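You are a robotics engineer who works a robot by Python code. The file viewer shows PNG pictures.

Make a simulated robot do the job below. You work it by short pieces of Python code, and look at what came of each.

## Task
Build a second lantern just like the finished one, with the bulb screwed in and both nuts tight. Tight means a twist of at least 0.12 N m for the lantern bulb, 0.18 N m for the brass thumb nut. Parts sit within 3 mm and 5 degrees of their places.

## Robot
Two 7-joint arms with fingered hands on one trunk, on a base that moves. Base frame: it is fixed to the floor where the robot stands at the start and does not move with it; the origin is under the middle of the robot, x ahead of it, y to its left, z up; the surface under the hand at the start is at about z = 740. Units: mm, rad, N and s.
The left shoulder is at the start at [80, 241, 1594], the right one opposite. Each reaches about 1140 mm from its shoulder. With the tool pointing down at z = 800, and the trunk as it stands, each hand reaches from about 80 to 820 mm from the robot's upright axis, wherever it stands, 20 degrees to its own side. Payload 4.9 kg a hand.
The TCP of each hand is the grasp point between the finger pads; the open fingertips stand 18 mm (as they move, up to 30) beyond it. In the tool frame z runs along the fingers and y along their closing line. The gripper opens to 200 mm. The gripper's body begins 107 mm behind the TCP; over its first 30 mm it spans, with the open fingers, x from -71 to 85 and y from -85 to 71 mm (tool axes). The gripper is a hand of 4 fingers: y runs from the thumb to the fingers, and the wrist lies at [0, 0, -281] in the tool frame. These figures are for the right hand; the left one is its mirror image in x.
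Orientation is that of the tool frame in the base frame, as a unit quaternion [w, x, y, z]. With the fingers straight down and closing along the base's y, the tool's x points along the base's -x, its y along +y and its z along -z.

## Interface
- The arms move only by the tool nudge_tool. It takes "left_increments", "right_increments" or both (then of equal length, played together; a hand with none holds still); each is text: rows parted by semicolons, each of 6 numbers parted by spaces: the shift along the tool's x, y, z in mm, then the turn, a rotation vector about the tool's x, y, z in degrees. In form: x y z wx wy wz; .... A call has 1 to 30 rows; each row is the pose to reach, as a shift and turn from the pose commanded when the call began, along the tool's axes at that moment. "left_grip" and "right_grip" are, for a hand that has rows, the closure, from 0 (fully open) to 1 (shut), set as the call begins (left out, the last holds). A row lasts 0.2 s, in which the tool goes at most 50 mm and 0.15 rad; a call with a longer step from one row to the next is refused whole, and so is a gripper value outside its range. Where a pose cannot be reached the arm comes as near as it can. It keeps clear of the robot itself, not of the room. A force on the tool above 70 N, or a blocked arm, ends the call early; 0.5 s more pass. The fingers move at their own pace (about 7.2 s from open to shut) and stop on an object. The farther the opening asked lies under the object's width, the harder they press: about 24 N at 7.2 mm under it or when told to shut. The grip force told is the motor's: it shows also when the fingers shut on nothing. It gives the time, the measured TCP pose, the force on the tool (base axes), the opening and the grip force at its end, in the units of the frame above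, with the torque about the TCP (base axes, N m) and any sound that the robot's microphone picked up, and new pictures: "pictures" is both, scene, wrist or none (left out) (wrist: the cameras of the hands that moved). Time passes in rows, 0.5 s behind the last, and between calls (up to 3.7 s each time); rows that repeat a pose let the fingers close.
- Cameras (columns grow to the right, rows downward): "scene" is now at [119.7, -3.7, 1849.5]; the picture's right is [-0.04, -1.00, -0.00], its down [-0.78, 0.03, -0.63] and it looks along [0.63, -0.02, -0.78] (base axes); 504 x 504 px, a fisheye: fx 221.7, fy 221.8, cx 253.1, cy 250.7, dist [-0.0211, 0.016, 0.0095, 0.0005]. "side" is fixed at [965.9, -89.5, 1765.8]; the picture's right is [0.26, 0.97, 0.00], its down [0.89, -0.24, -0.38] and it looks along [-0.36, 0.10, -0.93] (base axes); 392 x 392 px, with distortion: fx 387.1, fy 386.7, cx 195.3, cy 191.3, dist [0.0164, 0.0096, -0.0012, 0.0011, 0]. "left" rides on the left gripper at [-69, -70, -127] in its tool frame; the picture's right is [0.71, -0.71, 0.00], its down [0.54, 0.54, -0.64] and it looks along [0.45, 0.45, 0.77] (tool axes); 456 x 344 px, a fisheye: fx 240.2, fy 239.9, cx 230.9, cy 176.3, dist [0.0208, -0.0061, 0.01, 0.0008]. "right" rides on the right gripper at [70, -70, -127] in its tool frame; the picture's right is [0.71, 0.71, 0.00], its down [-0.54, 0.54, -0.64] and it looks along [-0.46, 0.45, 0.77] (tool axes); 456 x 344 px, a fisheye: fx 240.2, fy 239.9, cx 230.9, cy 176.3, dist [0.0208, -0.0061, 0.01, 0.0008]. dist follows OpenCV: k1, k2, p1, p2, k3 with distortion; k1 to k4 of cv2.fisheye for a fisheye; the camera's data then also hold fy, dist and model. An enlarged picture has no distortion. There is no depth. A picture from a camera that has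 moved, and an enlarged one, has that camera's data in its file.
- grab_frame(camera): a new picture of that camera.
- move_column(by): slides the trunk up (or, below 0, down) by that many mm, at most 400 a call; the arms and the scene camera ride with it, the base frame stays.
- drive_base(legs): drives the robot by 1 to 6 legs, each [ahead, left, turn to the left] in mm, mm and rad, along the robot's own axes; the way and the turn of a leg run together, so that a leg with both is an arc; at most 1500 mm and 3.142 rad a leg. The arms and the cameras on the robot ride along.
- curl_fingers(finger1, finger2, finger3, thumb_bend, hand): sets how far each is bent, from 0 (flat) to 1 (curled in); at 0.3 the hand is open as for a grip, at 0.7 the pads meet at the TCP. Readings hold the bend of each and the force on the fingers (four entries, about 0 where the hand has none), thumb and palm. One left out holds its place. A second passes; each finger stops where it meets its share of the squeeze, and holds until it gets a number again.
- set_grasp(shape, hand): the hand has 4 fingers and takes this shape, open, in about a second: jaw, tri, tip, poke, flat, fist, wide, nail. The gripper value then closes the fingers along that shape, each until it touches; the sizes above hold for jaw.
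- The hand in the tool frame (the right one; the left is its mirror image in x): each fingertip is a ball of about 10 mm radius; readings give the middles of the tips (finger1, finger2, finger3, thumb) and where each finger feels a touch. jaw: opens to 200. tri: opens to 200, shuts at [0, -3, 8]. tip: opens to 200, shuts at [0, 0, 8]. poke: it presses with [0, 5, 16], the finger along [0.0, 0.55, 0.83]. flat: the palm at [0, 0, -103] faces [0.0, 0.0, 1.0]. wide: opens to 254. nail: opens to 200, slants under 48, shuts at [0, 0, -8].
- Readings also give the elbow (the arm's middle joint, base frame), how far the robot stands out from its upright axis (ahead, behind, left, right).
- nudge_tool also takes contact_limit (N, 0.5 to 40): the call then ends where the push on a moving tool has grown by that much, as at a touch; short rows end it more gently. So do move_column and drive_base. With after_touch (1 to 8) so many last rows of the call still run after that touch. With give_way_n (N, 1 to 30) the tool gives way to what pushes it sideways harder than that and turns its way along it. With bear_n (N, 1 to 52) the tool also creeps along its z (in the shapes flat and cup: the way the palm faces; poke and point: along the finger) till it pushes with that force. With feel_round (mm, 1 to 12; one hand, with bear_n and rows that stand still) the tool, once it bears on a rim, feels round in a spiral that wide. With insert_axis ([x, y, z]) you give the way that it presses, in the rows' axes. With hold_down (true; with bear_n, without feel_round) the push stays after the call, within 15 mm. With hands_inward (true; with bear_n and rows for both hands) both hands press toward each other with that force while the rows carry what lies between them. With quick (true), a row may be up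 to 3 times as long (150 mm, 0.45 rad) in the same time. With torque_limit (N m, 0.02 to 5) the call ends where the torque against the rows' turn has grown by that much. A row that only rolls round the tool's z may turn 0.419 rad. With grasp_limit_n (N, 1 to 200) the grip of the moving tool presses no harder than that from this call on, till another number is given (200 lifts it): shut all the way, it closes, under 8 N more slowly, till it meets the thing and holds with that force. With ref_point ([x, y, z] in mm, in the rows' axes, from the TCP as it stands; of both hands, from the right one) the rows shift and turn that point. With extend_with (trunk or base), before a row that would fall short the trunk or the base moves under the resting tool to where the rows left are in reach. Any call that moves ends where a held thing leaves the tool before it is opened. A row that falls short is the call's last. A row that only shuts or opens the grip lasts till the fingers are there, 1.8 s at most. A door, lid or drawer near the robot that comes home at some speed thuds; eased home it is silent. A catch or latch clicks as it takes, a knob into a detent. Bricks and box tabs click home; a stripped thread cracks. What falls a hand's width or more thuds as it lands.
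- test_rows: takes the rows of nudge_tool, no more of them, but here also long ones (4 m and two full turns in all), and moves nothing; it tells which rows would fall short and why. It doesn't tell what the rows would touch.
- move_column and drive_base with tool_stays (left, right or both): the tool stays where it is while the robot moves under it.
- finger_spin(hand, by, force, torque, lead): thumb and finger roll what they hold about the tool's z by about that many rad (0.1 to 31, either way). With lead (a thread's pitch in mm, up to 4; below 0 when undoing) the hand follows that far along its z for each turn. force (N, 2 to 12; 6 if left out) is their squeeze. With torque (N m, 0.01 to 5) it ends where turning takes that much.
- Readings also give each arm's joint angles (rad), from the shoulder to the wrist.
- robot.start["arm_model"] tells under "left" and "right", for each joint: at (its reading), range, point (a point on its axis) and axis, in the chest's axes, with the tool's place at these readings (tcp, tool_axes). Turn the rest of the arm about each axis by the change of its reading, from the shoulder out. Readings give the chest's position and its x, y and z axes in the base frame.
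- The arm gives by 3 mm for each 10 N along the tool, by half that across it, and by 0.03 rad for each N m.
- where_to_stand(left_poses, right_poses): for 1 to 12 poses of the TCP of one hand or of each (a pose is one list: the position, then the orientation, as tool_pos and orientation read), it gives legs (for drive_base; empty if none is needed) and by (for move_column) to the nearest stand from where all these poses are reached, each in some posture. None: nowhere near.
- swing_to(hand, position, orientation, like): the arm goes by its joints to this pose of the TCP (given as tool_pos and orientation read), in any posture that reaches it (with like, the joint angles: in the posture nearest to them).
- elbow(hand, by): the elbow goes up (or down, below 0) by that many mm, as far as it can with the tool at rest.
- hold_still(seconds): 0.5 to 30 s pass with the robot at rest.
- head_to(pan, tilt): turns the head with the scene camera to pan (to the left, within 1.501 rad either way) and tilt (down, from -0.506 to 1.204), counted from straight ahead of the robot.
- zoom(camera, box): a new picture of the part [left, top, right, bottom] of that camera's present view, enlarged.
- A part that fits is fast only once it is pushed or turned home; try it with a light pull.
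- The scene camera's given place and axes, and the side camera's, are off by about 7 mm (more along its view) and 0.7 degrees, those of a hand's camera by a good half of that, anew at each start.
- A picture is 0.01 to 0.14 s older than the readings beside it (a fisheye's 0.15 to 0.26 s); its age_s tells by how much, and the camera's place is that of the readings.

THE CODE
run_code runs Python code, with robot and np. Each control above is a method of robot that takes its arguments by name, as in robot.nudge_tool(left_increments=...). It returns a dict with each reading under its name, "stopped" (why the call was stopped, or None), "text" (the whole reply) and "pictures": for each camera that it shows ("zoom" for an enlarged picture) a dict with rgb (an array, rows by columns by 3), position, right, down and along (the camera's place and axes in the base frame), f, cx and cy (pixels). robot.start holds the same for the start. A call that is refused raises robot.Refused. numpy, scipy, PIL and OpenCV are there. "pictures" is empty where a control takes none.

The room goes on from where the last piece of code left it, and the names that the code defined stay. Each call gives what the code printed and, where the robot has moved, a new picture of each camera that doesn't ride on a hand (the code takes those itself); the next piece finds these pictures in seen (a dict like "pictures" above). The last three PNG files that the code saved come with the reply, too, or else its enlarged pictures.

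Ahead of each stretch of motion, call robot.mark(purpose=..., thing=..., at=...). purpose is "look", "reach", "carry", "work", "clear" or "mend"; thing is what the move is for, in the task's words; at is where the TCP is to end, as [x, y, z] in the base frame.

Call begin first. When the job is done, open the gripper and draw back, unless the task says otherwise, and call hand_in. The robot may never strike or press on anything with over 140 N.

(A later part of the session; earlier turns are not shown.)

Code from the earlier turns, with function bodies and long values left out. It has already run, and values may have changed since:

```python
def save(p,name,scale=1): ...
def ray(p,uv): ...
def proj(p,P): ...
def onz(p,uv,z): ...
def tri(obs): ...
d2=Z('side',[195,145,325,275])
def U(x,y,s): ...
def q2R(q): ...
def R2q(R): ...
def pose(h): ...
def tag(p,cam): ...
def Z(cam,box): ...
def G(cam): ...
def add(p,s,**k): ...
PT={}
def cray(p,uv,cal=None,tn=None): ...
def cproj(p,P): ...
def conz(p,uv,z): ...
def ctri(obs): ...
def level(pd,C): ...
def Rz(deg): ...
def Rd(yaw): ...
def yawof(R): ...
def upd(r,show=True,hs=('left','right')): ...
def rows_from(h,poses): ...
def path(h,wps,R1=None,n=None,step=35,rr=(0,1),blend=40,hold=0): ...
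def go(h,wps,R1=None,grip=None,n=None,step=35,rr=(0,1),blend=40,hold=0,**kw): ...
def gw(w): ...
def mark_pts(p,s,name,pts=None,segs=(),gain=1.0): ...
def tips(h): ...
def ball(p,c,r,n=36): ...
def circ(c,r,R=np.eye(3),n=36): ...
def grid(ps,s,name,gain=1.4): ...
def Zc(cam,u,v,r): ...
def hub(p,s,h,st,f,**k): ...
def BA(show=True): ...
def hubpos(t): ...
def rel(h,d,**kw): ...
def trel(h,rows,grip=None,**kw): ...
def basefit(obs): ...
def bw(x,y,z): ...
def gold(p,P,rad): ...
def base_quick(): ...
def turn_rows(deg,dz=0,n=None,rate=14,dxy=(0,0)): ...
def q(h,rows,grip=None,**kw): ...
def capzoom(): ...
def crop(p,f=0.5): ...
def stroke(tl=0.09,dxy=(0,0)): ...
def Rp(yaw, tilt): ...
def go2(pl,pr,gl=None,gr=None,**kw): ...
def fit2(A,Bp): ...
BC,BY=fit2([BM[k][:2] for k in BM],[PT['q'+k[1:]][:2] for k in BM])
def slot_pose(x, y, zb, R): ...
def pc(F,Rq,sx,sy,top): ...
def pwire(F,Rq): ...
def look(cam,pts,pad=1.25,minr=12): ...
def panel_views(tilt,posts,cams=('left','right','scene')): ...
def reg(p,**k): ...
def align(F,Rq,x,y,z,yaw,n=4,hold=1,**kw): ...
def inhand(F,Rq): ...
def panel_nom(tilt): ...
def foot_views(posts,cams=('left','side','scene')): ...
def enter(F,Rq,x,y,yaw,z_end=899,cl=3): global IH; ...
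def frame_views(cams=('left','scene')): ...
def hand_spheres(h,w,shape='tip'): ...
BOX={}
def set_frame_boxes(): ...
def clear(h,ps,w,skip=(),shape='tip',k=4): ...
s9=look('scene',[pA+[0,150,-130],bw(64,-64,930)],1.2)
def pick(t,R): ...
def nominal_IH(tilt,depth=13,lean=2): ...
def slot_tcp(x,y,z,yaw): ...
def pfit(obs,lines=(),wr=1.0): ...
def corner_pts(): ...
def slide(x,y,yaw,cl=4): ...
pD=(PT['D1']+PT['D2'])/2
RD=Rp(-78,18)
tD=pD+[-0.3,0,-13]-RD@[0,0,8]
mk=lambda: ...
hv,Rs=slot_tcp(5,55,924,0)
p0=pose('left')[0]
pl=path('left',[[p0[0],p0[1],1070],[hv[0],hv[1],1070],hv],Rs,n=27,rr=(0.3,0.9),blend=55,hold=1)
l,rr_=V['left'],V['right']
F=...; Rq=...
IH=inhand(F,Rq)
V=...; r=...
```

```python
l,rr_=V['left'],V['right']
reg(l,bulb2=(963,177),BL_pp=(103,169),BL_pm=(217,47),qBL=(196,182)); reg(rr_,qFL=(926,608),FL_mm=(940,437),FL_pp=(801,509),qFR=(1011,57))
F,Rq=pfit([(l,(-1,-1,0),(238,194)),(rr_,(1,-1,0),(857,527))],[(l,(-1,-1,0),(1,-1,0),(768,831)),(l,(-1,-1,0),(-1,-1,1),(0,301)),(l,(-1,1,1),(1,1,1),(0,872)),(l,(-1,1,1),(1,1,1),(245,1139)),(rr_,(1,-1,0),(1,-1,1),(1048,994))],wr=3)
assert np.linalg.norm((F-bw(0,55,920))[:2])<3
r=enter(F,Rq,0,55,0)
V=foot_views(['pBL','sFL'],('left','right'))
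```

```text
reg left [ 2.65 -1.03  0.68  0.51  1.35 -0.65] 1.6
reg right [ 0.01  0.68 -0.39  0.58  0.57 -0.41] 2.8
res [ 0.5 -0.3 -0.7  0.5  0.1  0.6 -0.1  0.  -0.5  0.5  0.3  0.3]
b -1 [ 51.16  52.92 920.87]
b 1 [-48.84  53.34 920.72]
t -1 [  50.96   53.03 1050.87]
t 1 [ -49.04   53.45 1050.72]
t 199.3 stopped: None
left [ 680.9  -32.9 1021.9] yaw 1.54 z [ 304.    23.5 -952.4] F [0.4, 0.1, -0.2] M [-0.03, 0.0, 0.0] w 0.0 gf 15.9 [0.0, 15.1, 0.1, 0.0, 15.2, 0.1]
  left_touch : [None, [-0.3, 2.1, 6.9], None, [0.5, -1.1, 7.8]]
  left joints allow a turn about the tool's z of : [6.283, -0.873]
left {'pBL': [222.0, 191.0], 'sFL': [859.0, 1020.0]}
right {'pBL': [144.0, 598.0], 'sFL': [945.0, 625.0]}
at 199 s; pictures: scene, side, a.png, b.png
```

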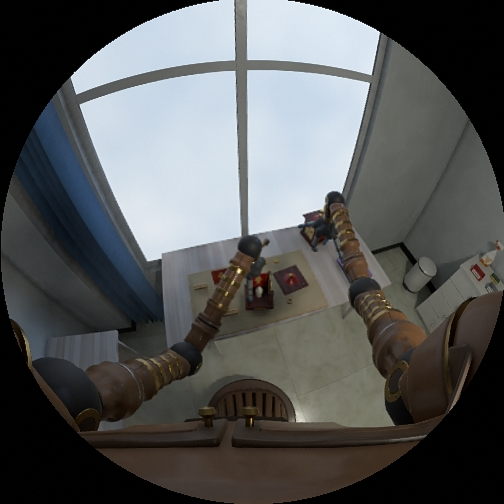

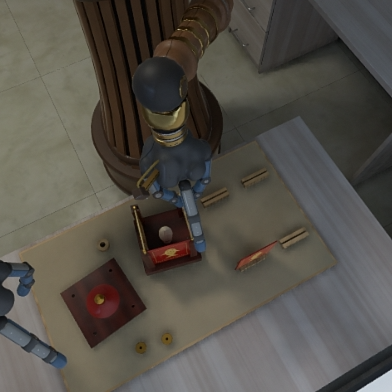

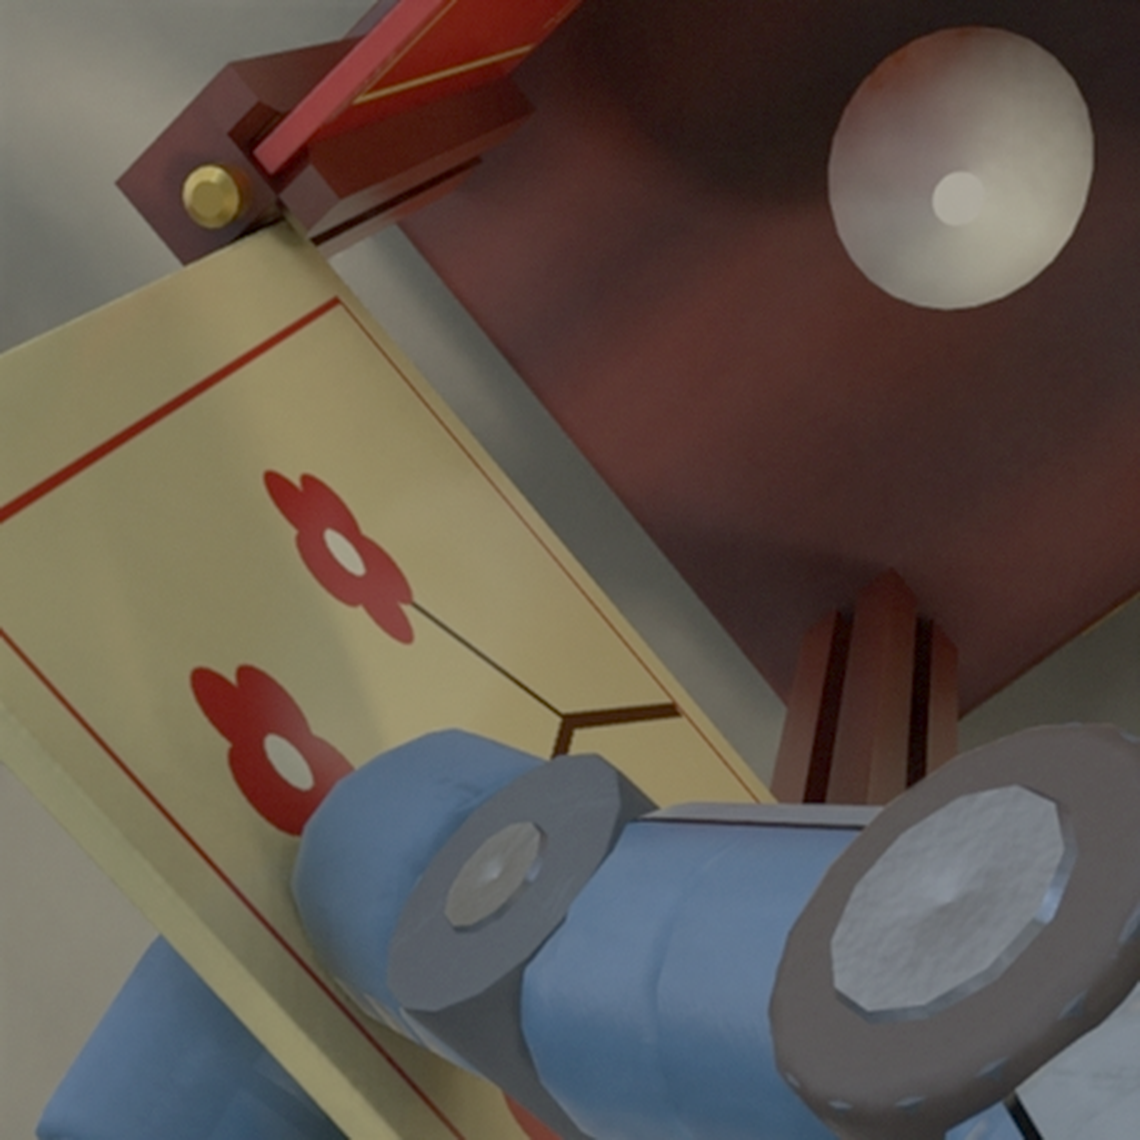

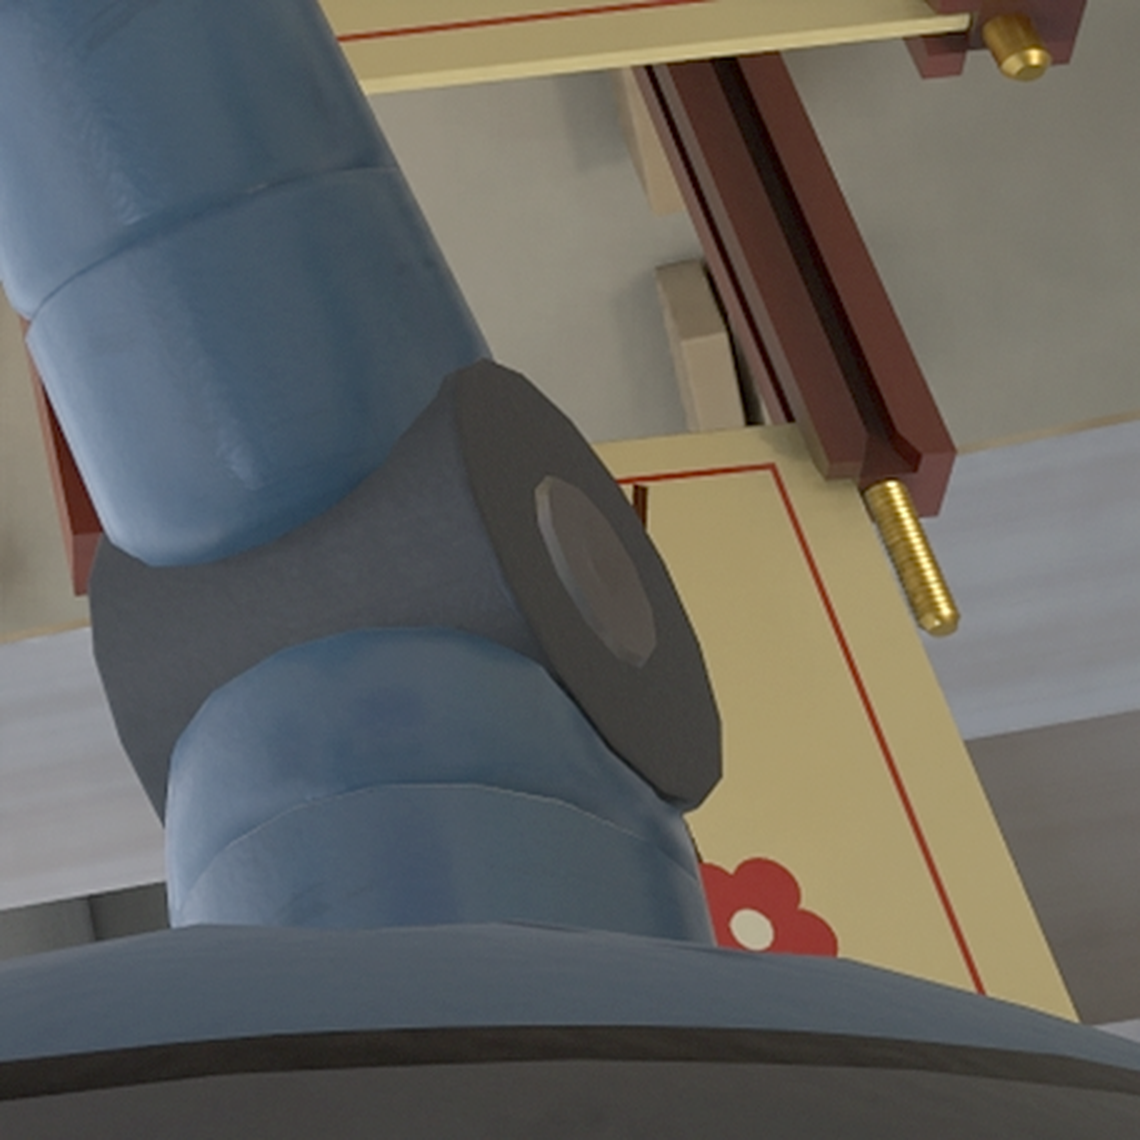

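```python
r=slide(0,55,0)
V=frame_views(('left','side'))
PT['C2'],res=ctri([(d2,U(620,721,2.5)),(s9,U(246,270,2.2))]); print(PT['C2'],res)
del BOX['D']; BOX['leftp']=(bw(0,55,845),BY,[50,2,65])
pC=(PT['C1']+PT['C2'])/2; pC[2]=876.7; RC=Rp(-78,18); tC=pC+[-0.3,0,-13]-RC@[0,0,8]; p0=pose('left')[0]
mk=lambda: path('left',[p0+[0,0,115],tC+[0,0,130],tC+[0,0,25]],RC,rr=(0.2,0.85),blend=60,step=36)
pl=mk(); clear('left',pl,22,skip=['leftp']); clear('left',[(tC,RC)],22,skip=['C'])
IH=nominal_IH(18,13,0.8); clear('left',[slot_tcp(-55,0,780,-90)],22)
print(len(pl),robot.test_rows(left_increments=rows_from('left',pl[::2]+[(tC,RC),(tC+[0,0,205],RC),slot_tcp(-55,0,950,-90),slot_tcp(-55,0,780,-90)]))['text'])
```

```text
t 205.3 stopped: stopped in row 27 (left hand): the force on the tool changed by as much as was asked; the commanded pose now lies on the row's line, as far along as the tool got
left [680.9 -35.  903.6] yaw 1.54 z [ 304.    23.5 -952.4] F [0.0, 0.2, 0.8] M [0.0, 0.0, 0.02] w 0.0 gf 16.1 [0.0, 15.9, 0.0, 0.0, 15.6, 0.1]
  left_touch : [None, [0.0, 1.8, 6.7], None, [0.1, 0.3, 8.0]]
  left joints allow a turn about the tool's z of : [6.283, -0.873]
  stopped in row 27 (left hand) : the force on the tool changed by as much as was asked; the commanded pose now lies on the row's line, as far along as the tool got
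foot [  0.62  54.91 779.59]
[788.15 160.32 877.69] [0.03, 0.03]
[('C', (11.9, 22)), ('bulb', (26.9, 0)), ('postsFL', (35.0, 1)), ('postpBL', (38.2, 1))]
[('standD', (51.2, 0)), ('postpBL', (66.2, 0)), ('mat', (70.8, 0)), ('pinpBL', (73.4, 0))]
[('bulb', (26.9, 0)), ('leftp', (34.9, 0)), ('postsFL', (36.0, 0)), ('postpFR', (37.0, 0))]
23 every row is in reach
left fingertips at the last pose, as now bent (base frame): [[629.0, -198.0, 936.0], [638.0, -89.0, 898.0], [629.0, 29.0, 863.0], [621.0, -88.0, 898.0]]
at 205 s; pictures: scene, side, a.png, b.png
```

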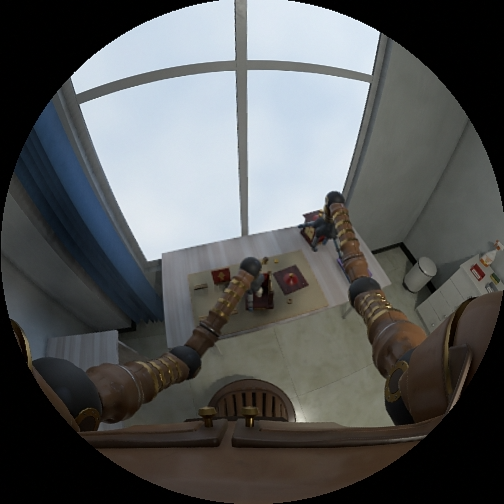

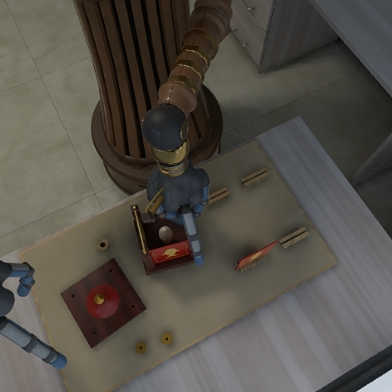

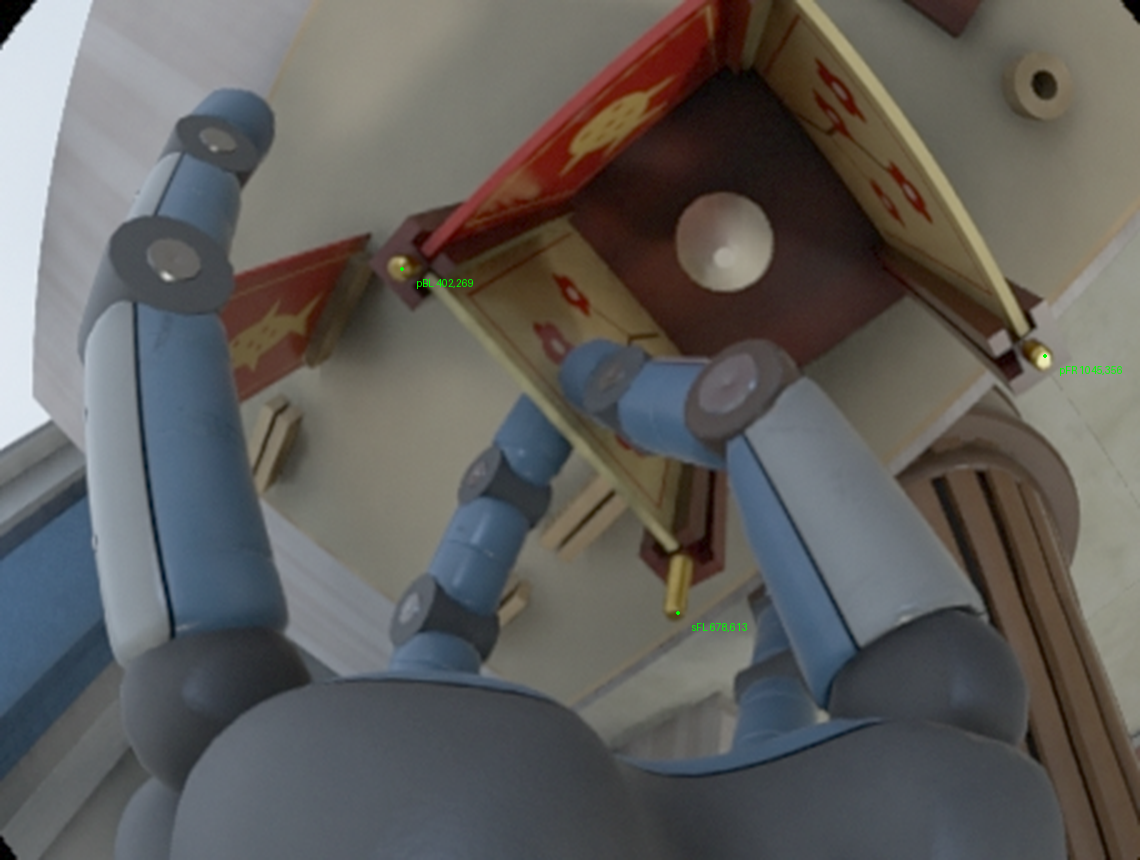

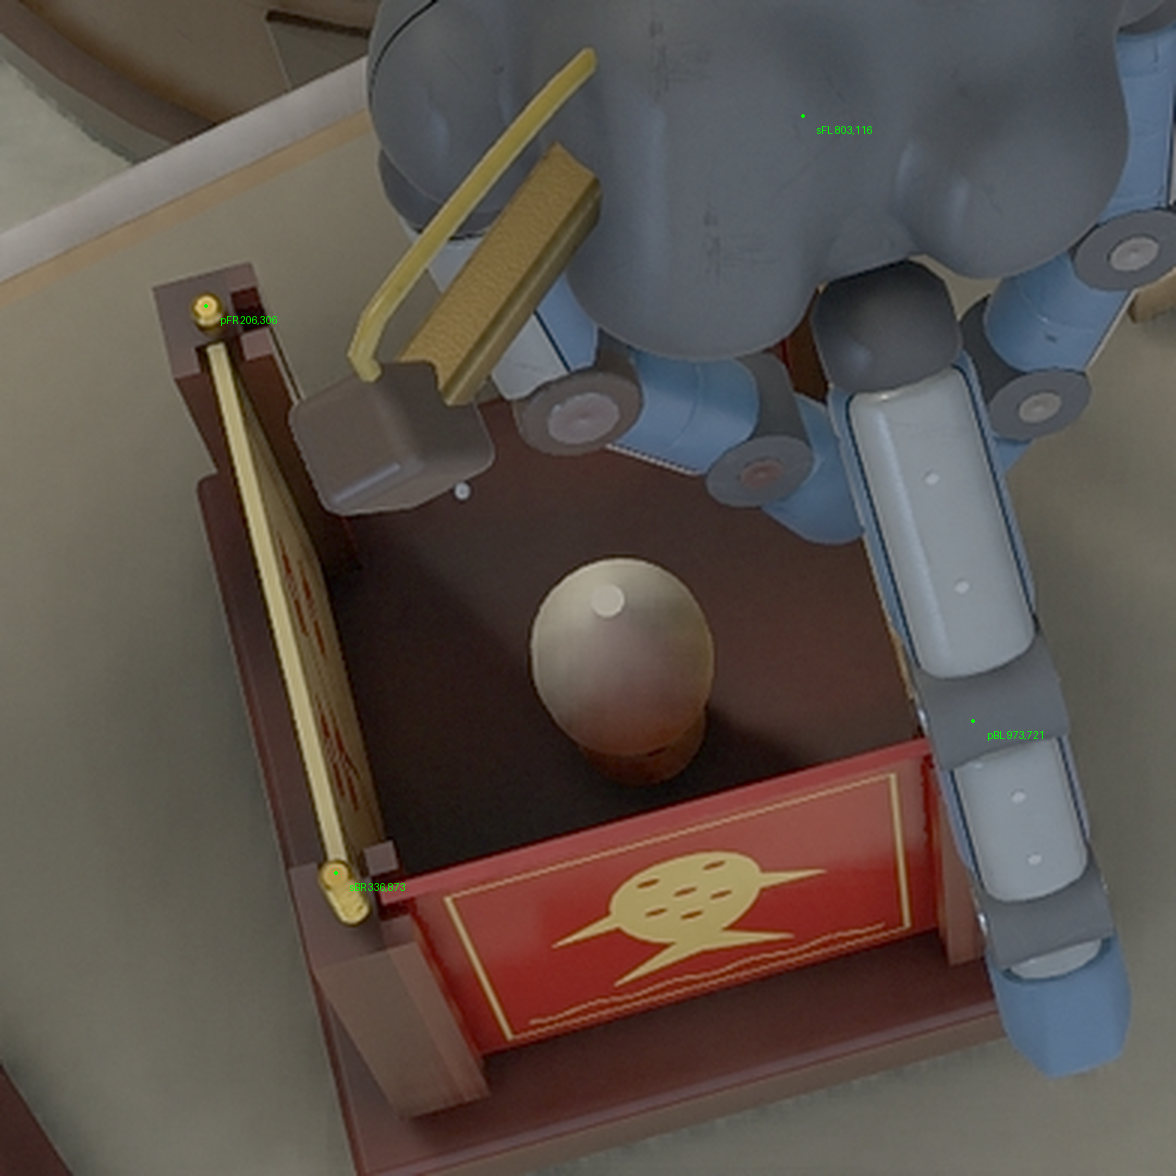

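```python
robot.mark(purpose='clear',thing='blossom panel',at=list(p0+[0,0,100]))
r=q('left',[[0,0,0]],grip=gw(22))
robot.mark(purpose='reach',thing='fish panel',at=list(tC))
r=upd(robot.nudge_tool(left_increments=rows_from('left',mk())),hs=('left',))
assert not r['stopped'] and np.linalg.norm(pose('left')[0]-tC-[0,0,25])<6
r=pick(tC,RC)
assert r['left_finger forces'][1]>8
hv,Rs=slot_tcp(-55,-5,925,-90); p0=pose('left')[0]
robot.mark(purpose='carry',thing='fish panel',at=list(slot_tcp(-55,0,780,-90)[0]))
pl=path('left',[[p0[0],p0[1],1082],[hv[0]+6,hv[1]-2,1082],hv],Rs,n=27,rr=(0.3,0.9),blend=50,hold=2)
dmin=min(np.linalg.norm(np.maximum(np.abs((PT[k]-[0,0,dz]-(p+R@IH[0]))@(R@IH[1])+[0,0,65])-[50,1.5,65],0)) for p,R in pl for dz in(0,22,60) for k in('qFL','qBL')); print(dmin)
assert dmin>8
r=upd(robot.nudge_tool(left_increments=rows_from('left',pl)),hs=('left',))
V=panel_views(18,['pFR','sFL'],('left','scene','right'))
```

```text
t 206.8 [680.7 -34.3 903.8] yaw 1.5 F [0.7, 0.0, 1.0] M [-0.02, -0.02, 0.03] w 21.9 [0.1, 0.0] [None, None]  []
t 211.8 stopped: None
left [798.6 114.  896.8] yaw -78.08 z [  64.  -303.7 -950.6] F [-0.1, 0.4, 0.7] M [0.04, 0.01, -0.01] w 21.9 gf 0.0 [0.0, 0.1, 0.1, 0.0, 0.1, 0.0]
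  left joints allow a turn about the tool's z of : [3.491, -2.793]
t 213.1 stopped: None
left [798.5 115.  870.5] yaw -78.07 z [  65.5 -304.8 -950.1] F [1.0, -0.6, 0.0] M [0.0, 0.01, 0.02] w 13.7 gf 0.0 [0.0, 0.1, 0.0, 0.0, 0.0, 0.0]
  left joints allow a turn about the tool's z of : [3.316, -2.793]
t 214.9 [798.2 115.2 870.9] yaw -78.1 F [-0.2, 0.2, -0.1] M [-0.04, -0.01, -0.02] w 0.0 [14.8, 14.9] [[0.0, 1.9, 6.7], [-0.1, -1.3, 8.0]]  []
10.076697208087161
t 221.1 stopped: None
left [ 626.5  -93.8 1050.9] yaw -89.71 z [  14.4 -315.5 -948.8] F [0.0, 0.1, -0.8] M [0.02, 0.0, 0.02] w 0.0 gf 15.8 [0.0, 14.8, 0.0, 0.0, 14.8, 0.0]
  left_mean force : [-0.15, -0.21, -0.39]
  left_touch : [None, [0.0, 1.9, 6.8], None, [0.3, -1.1, 8.4]]
  right_mean force : [-0.25, -0.22, -0.06]
  left joints allow a turn about the tool's z of : [4.189, -2.443]
at 221 s; pictures: scene, side, a.png, b.png, c.png
```

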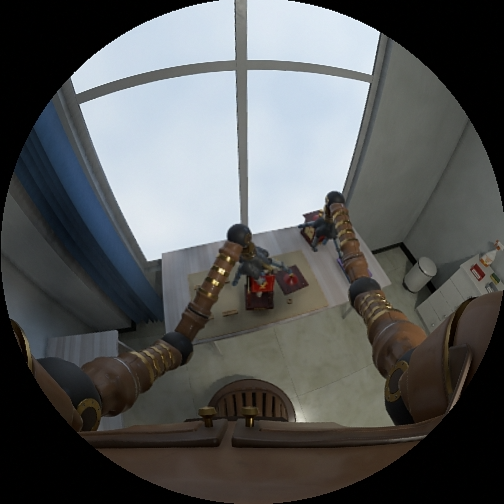

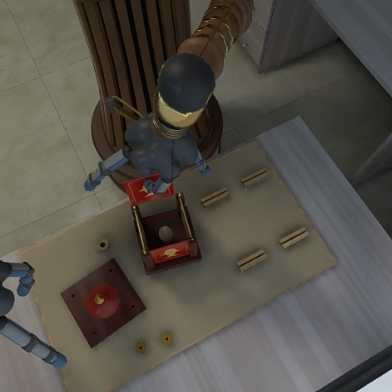

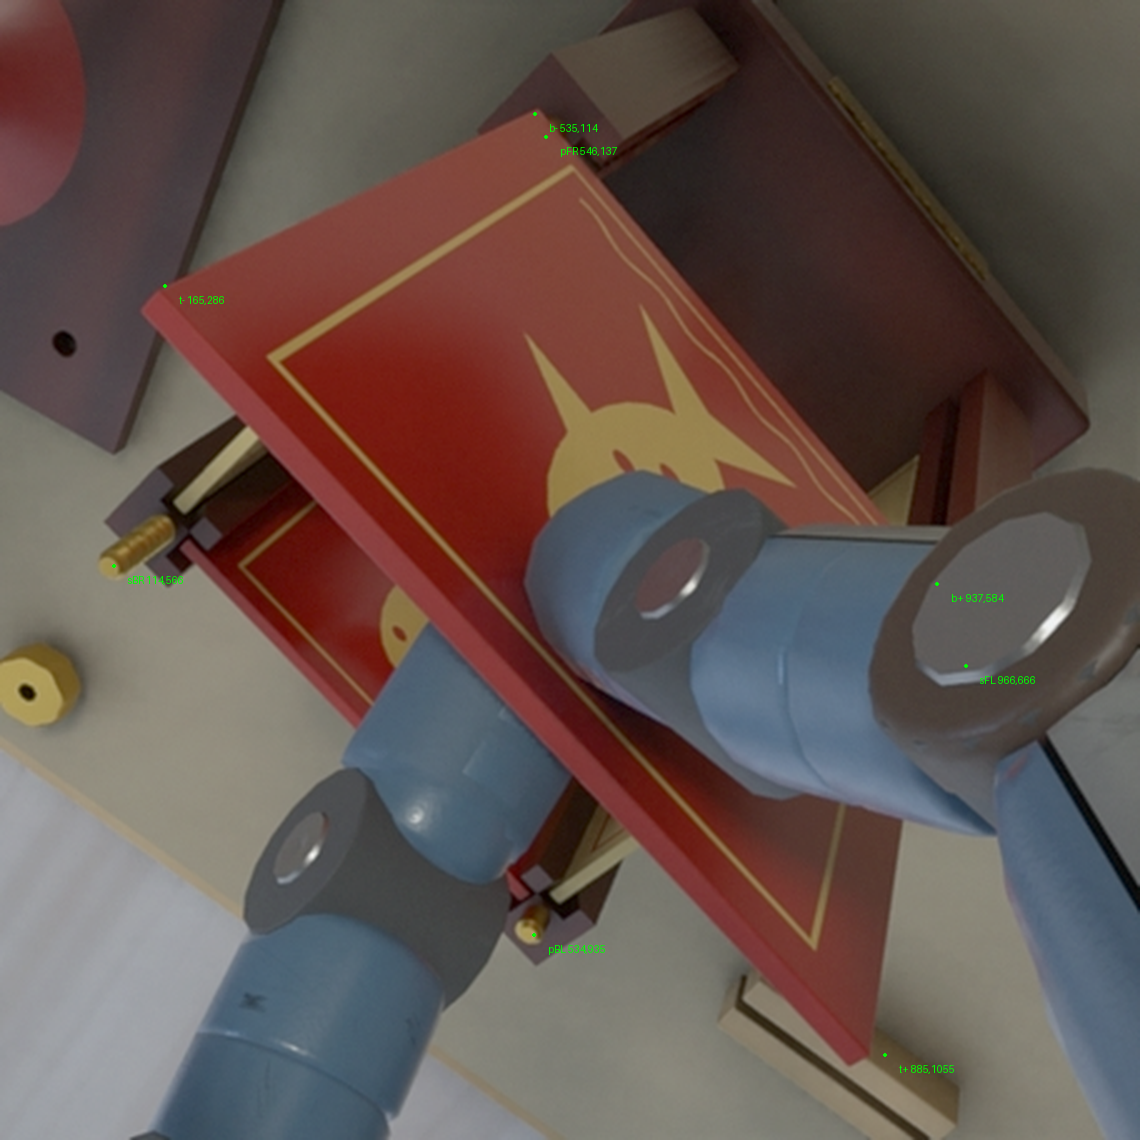

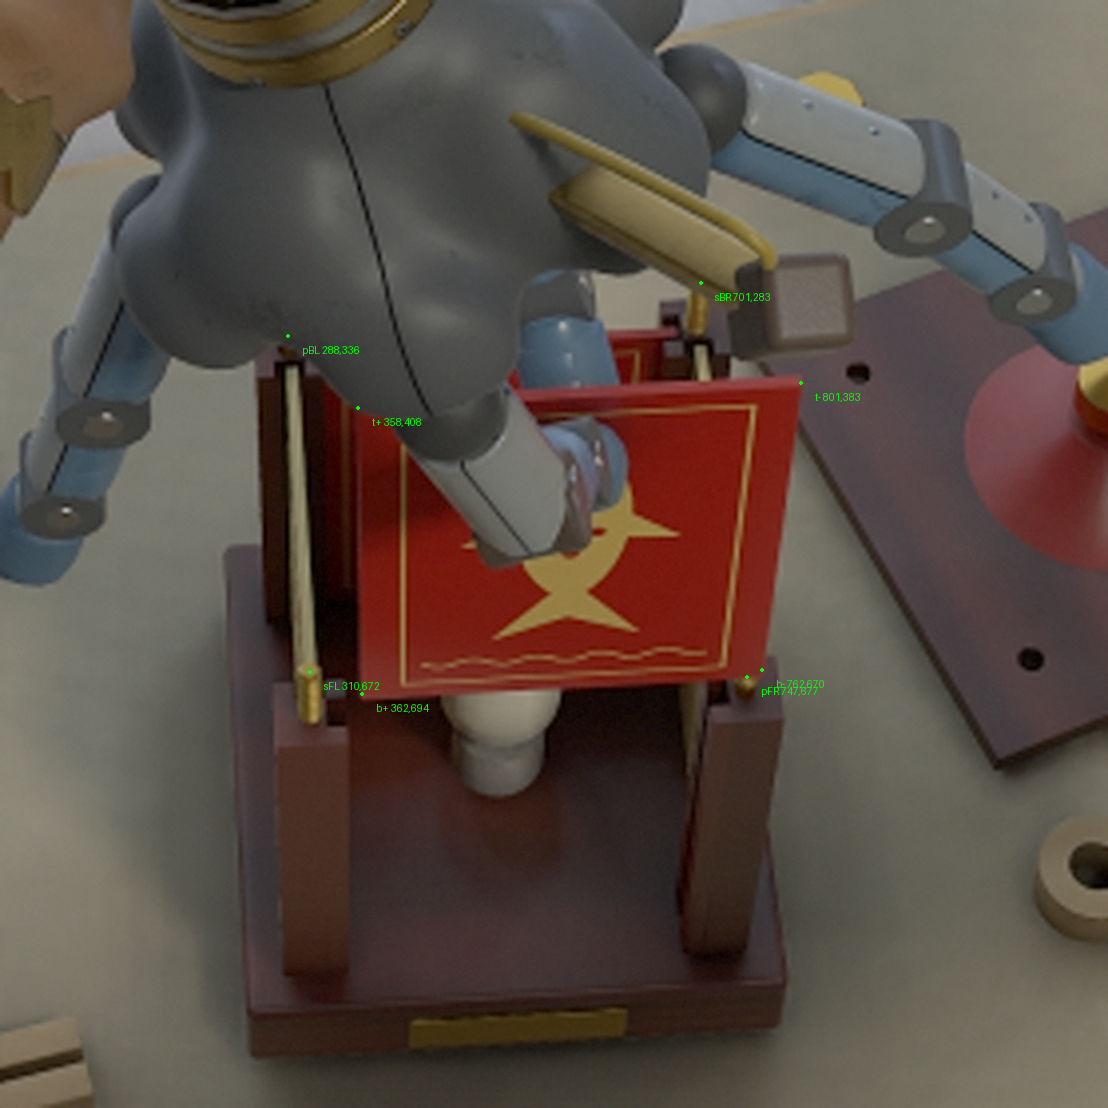

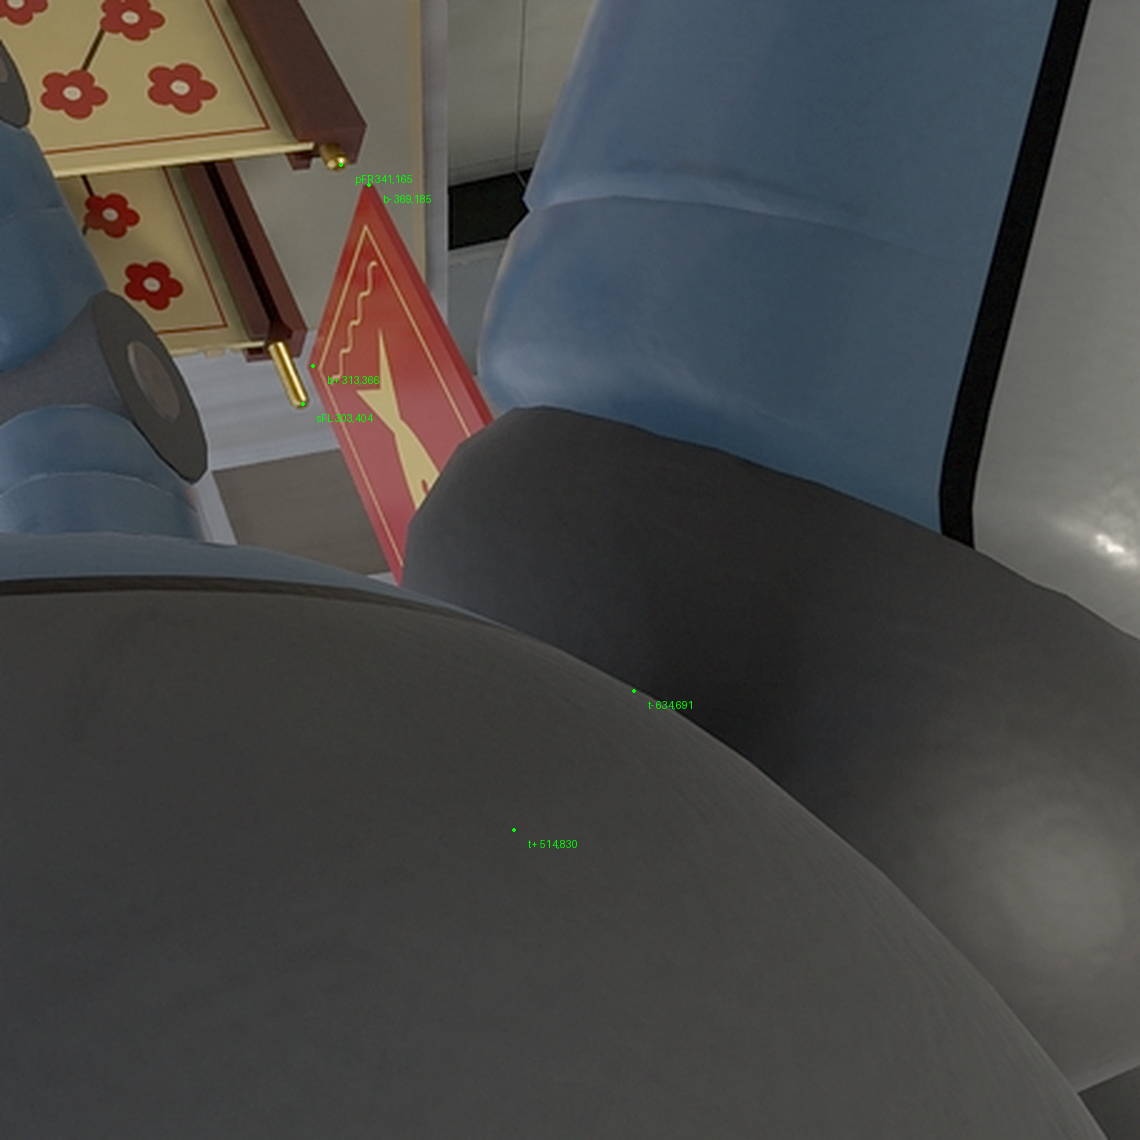

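```python
l,rr_,s=V['left'],V['right'],V['scene']
reg(l,qBR=(110,567),qBL=(529,932),hBL=(64,344),nut1=(27,693),FR_mm=(554,54)); reg(rr_,qFL=(300,403),qFR=(337,163),FR_mm=(366,126)); reg(s,qFL=(308,670),hBL=(858,372),hFL=(1031,659))
F,Rq=pfit([(l,(-1,-1,0),(538,107)),(l,(-1,-1,1),(160,290)),(l,(-1,1,1),(141,310)),(l,(1,-1,1),(869,1055)),(l,(1,1,1),(850,1067)),(s,(1,-1,0),(360,700)),(s,(-1,-1,0),(762,676)),(s,(-1,1,1),(801,374)),(rr_,(1,1,0),(308,367)),(rr_,(-1,1,0),(364,186))],[(l,(-1,-1,0),(1,-1,0),(890,524)),(l,(1,-1,0),(1,-1,1),(902,821))],wr=0.1)
IH=inhand(F,Rq); print(IH[0])
if np.linalg.norm(F-bw(-55,-5,925))<8:
    r=align(F,Rq,-55,0,920,-90,hold=2)
    V=foot_views(['pFR','sFL'],('side','scene'))
```

```text
reg left [-0.69 -2.84 -1.12 -1.5   0.46 -0.99] 2.2
reg right [ 0.45  0.01 -0.17 -0.42 -0.   -0.83] 2.3
reg scene [-0.17 -0.15 -0.25 -0.34  0.2   0.41] 0.8
res [ 0.6  0.1 -0.  -0.8 -0.2  0.   0.9  0.1 -0.8  0.4  0.8 -0.8  0.2  0.1
 -0.7 -1.2 -1.  -0.5 -0.7 -0.6  0.5  0.9  0.   0.1 -0. ]
b -1 [-59.06 -57.84 926.6 ]
b 1 [-58.66  42.16 926.01]
t -1 [ -57.19  -57.08 1056.59]
t 1 [ -56.79   42.92 1056.  ]
[ 36.03  -1.97 119.3 ]
t 222.3 stopped: None
left [ 629.1  -85.2 1043. ] yaw -89.34 z [  30.4 -305.8 -951.6] F [-0.4, 0.5, -0.8] M [0.02, 0.02, -0.02] w 0.0 gf 16.1 [0.0, 14.8, 0.0, 0.1, 14.8, 0.0]
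  left_mean force : [-0.15, 0.18, 0.18]
  left_touch : [None, [-0.3, 1.9, 7.2], None, [0.4, -1.0, 8.1]]
  right_mean force : [-0.29, 0.16, 0.31]
  left joints allow a turn about the tool's z of : [4.189, -2.443]
side {'pFR': [138.0, 718.0], 'sFL': [1024.0, 434.0]}
scene {'pFR': [765.0, 534.0], 'sFL': [327.0, 529.0]}
at 222 s; pictures: scene, side, a.png, b.png
```

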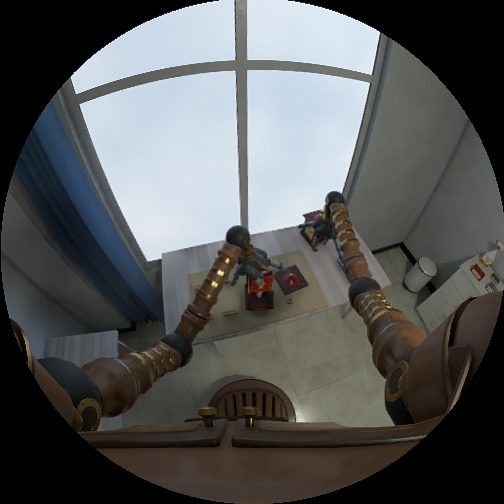

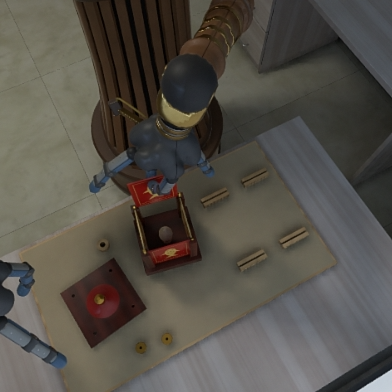

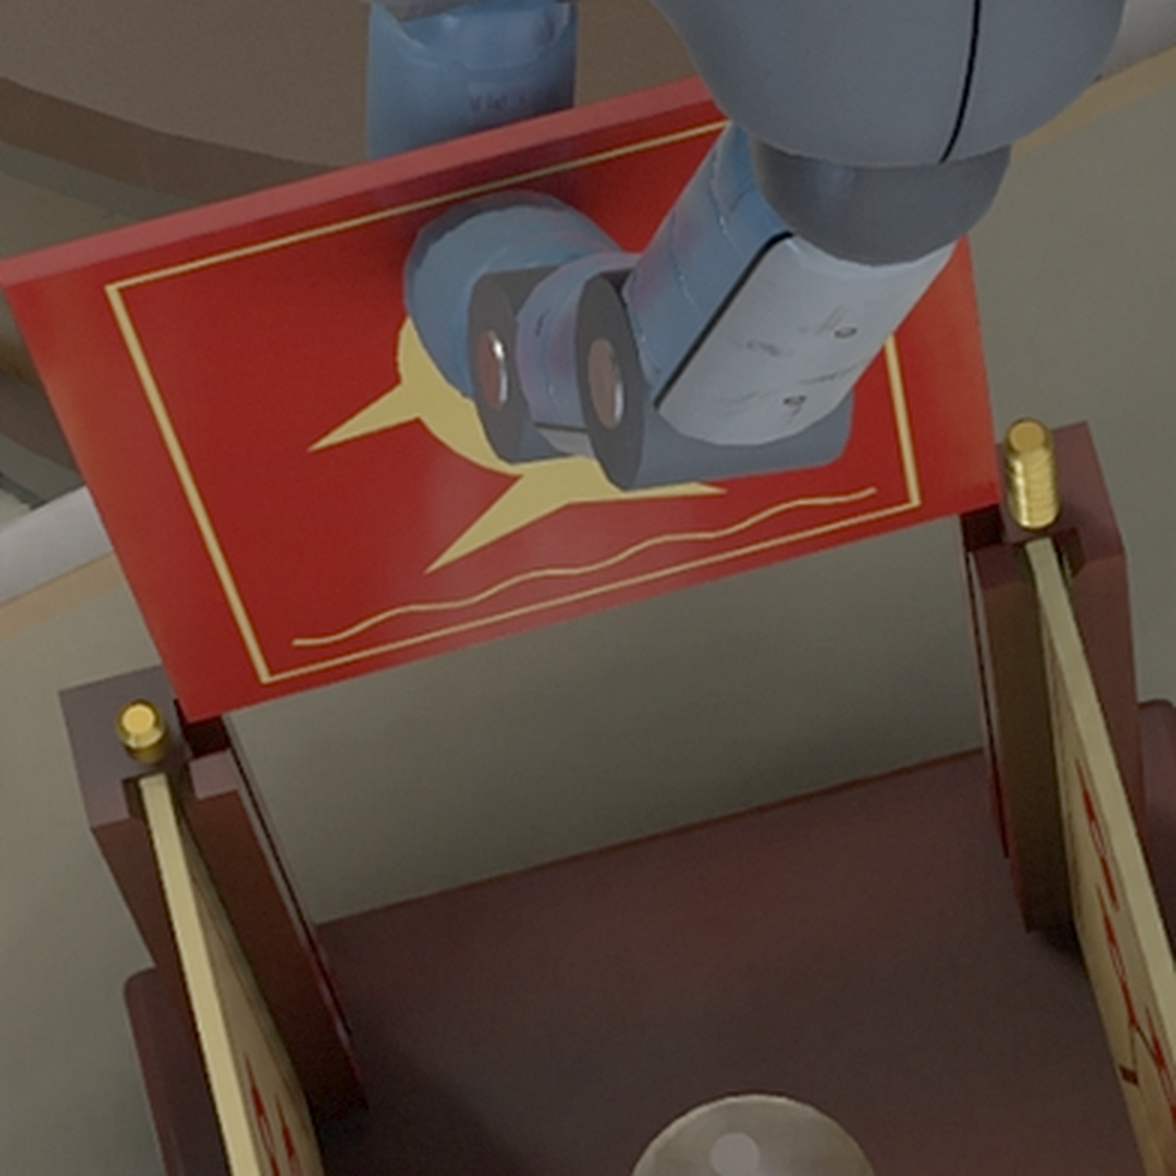

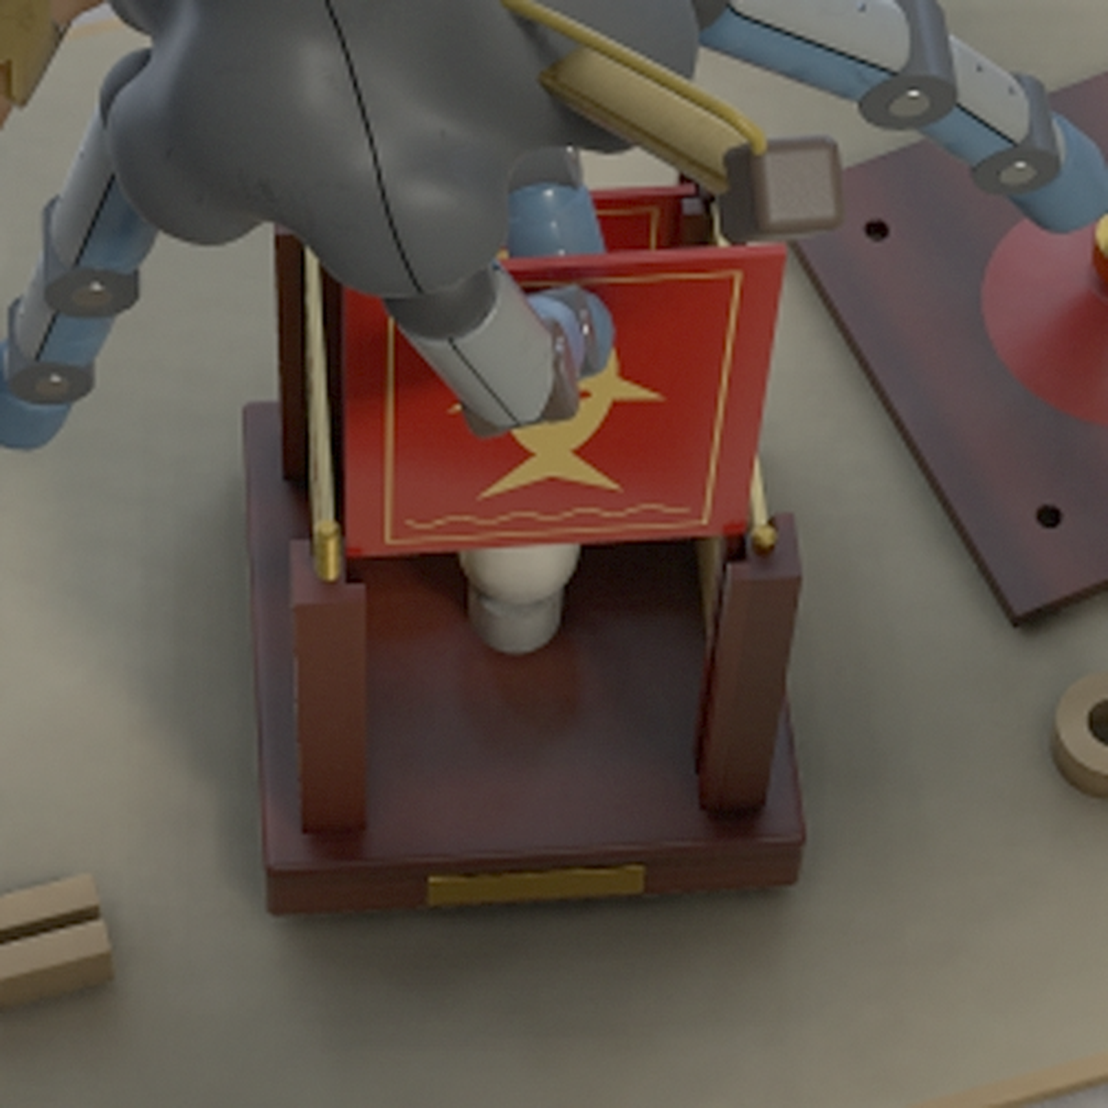

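```python
d,s=V['side'],V['scene']
reg(d,qFR=(140,719),qFL=(1026,435)); reg(s,qFL=(327,528),qFR=(765,532),hBL=(877,230),hFL=(1049,517))
F,Rq=pfit([(d,(-1,1,0),(190,723)),(d,(1,1,0),(999,503)),(d,(-1,1,1),(6,288)),(s,(1,-1,0),(345,558)),(s,(-1,-1,0),(746,535)),(s,(-1,1,1),(785,244))],[(d,(1,1,0),(1,1,1),(969,240))],wr=2)
assert np.linalg.norm((F-bw(-55,0,920))[:2])<3
r=enter(F,Rq,-55,0,-90)
V=foot_views(['pFR','sFL'],('side',))
```

```text
reg side [-0.02 -0.04  0.06 -0.1   0.09  0.08] 0.1
reg scene [-0.31  0.03 -0.21 -0.24  0.07  0.45] 1.0
res [-0.2 -0.3  0.3  0.3 -0.2  0.   0.4  0.2 -1.4  0.4 -1.3 -0.6  1.  -0.
 -0.7  0.1]
b -1 [-54.23 -49.35 917.86]
b 1 [-54.58  50.65 918.25]
t -1 [ -54.73  -49.86 1047.86]
t 1 [ -55.07   50.14 1048.25]
t 224.8 stopped: None
left [ 630.3  -85.9 1024.3] yaw -89.66 z [  29.6 -303.3 -952.4] F [-1.0, -0.3, -0.2] M [0.0, 0.05, 0.0] w 0.0 gf 16.1 [0.1, 14.7, 0.1, 0.0, 14.9, 0.0]
  left_touch : [None, [-0.2, 1.7, 7.0], None, [0.4, -0.4, 7.8]]
  left joints allow a turn about the tool's z of : [4.189, -2.443]
side {'pFR': [138.0, 699.0], 'sFL': [1024.0, 415.0]}
at 225 s; pictures: scene, side, a.png
```

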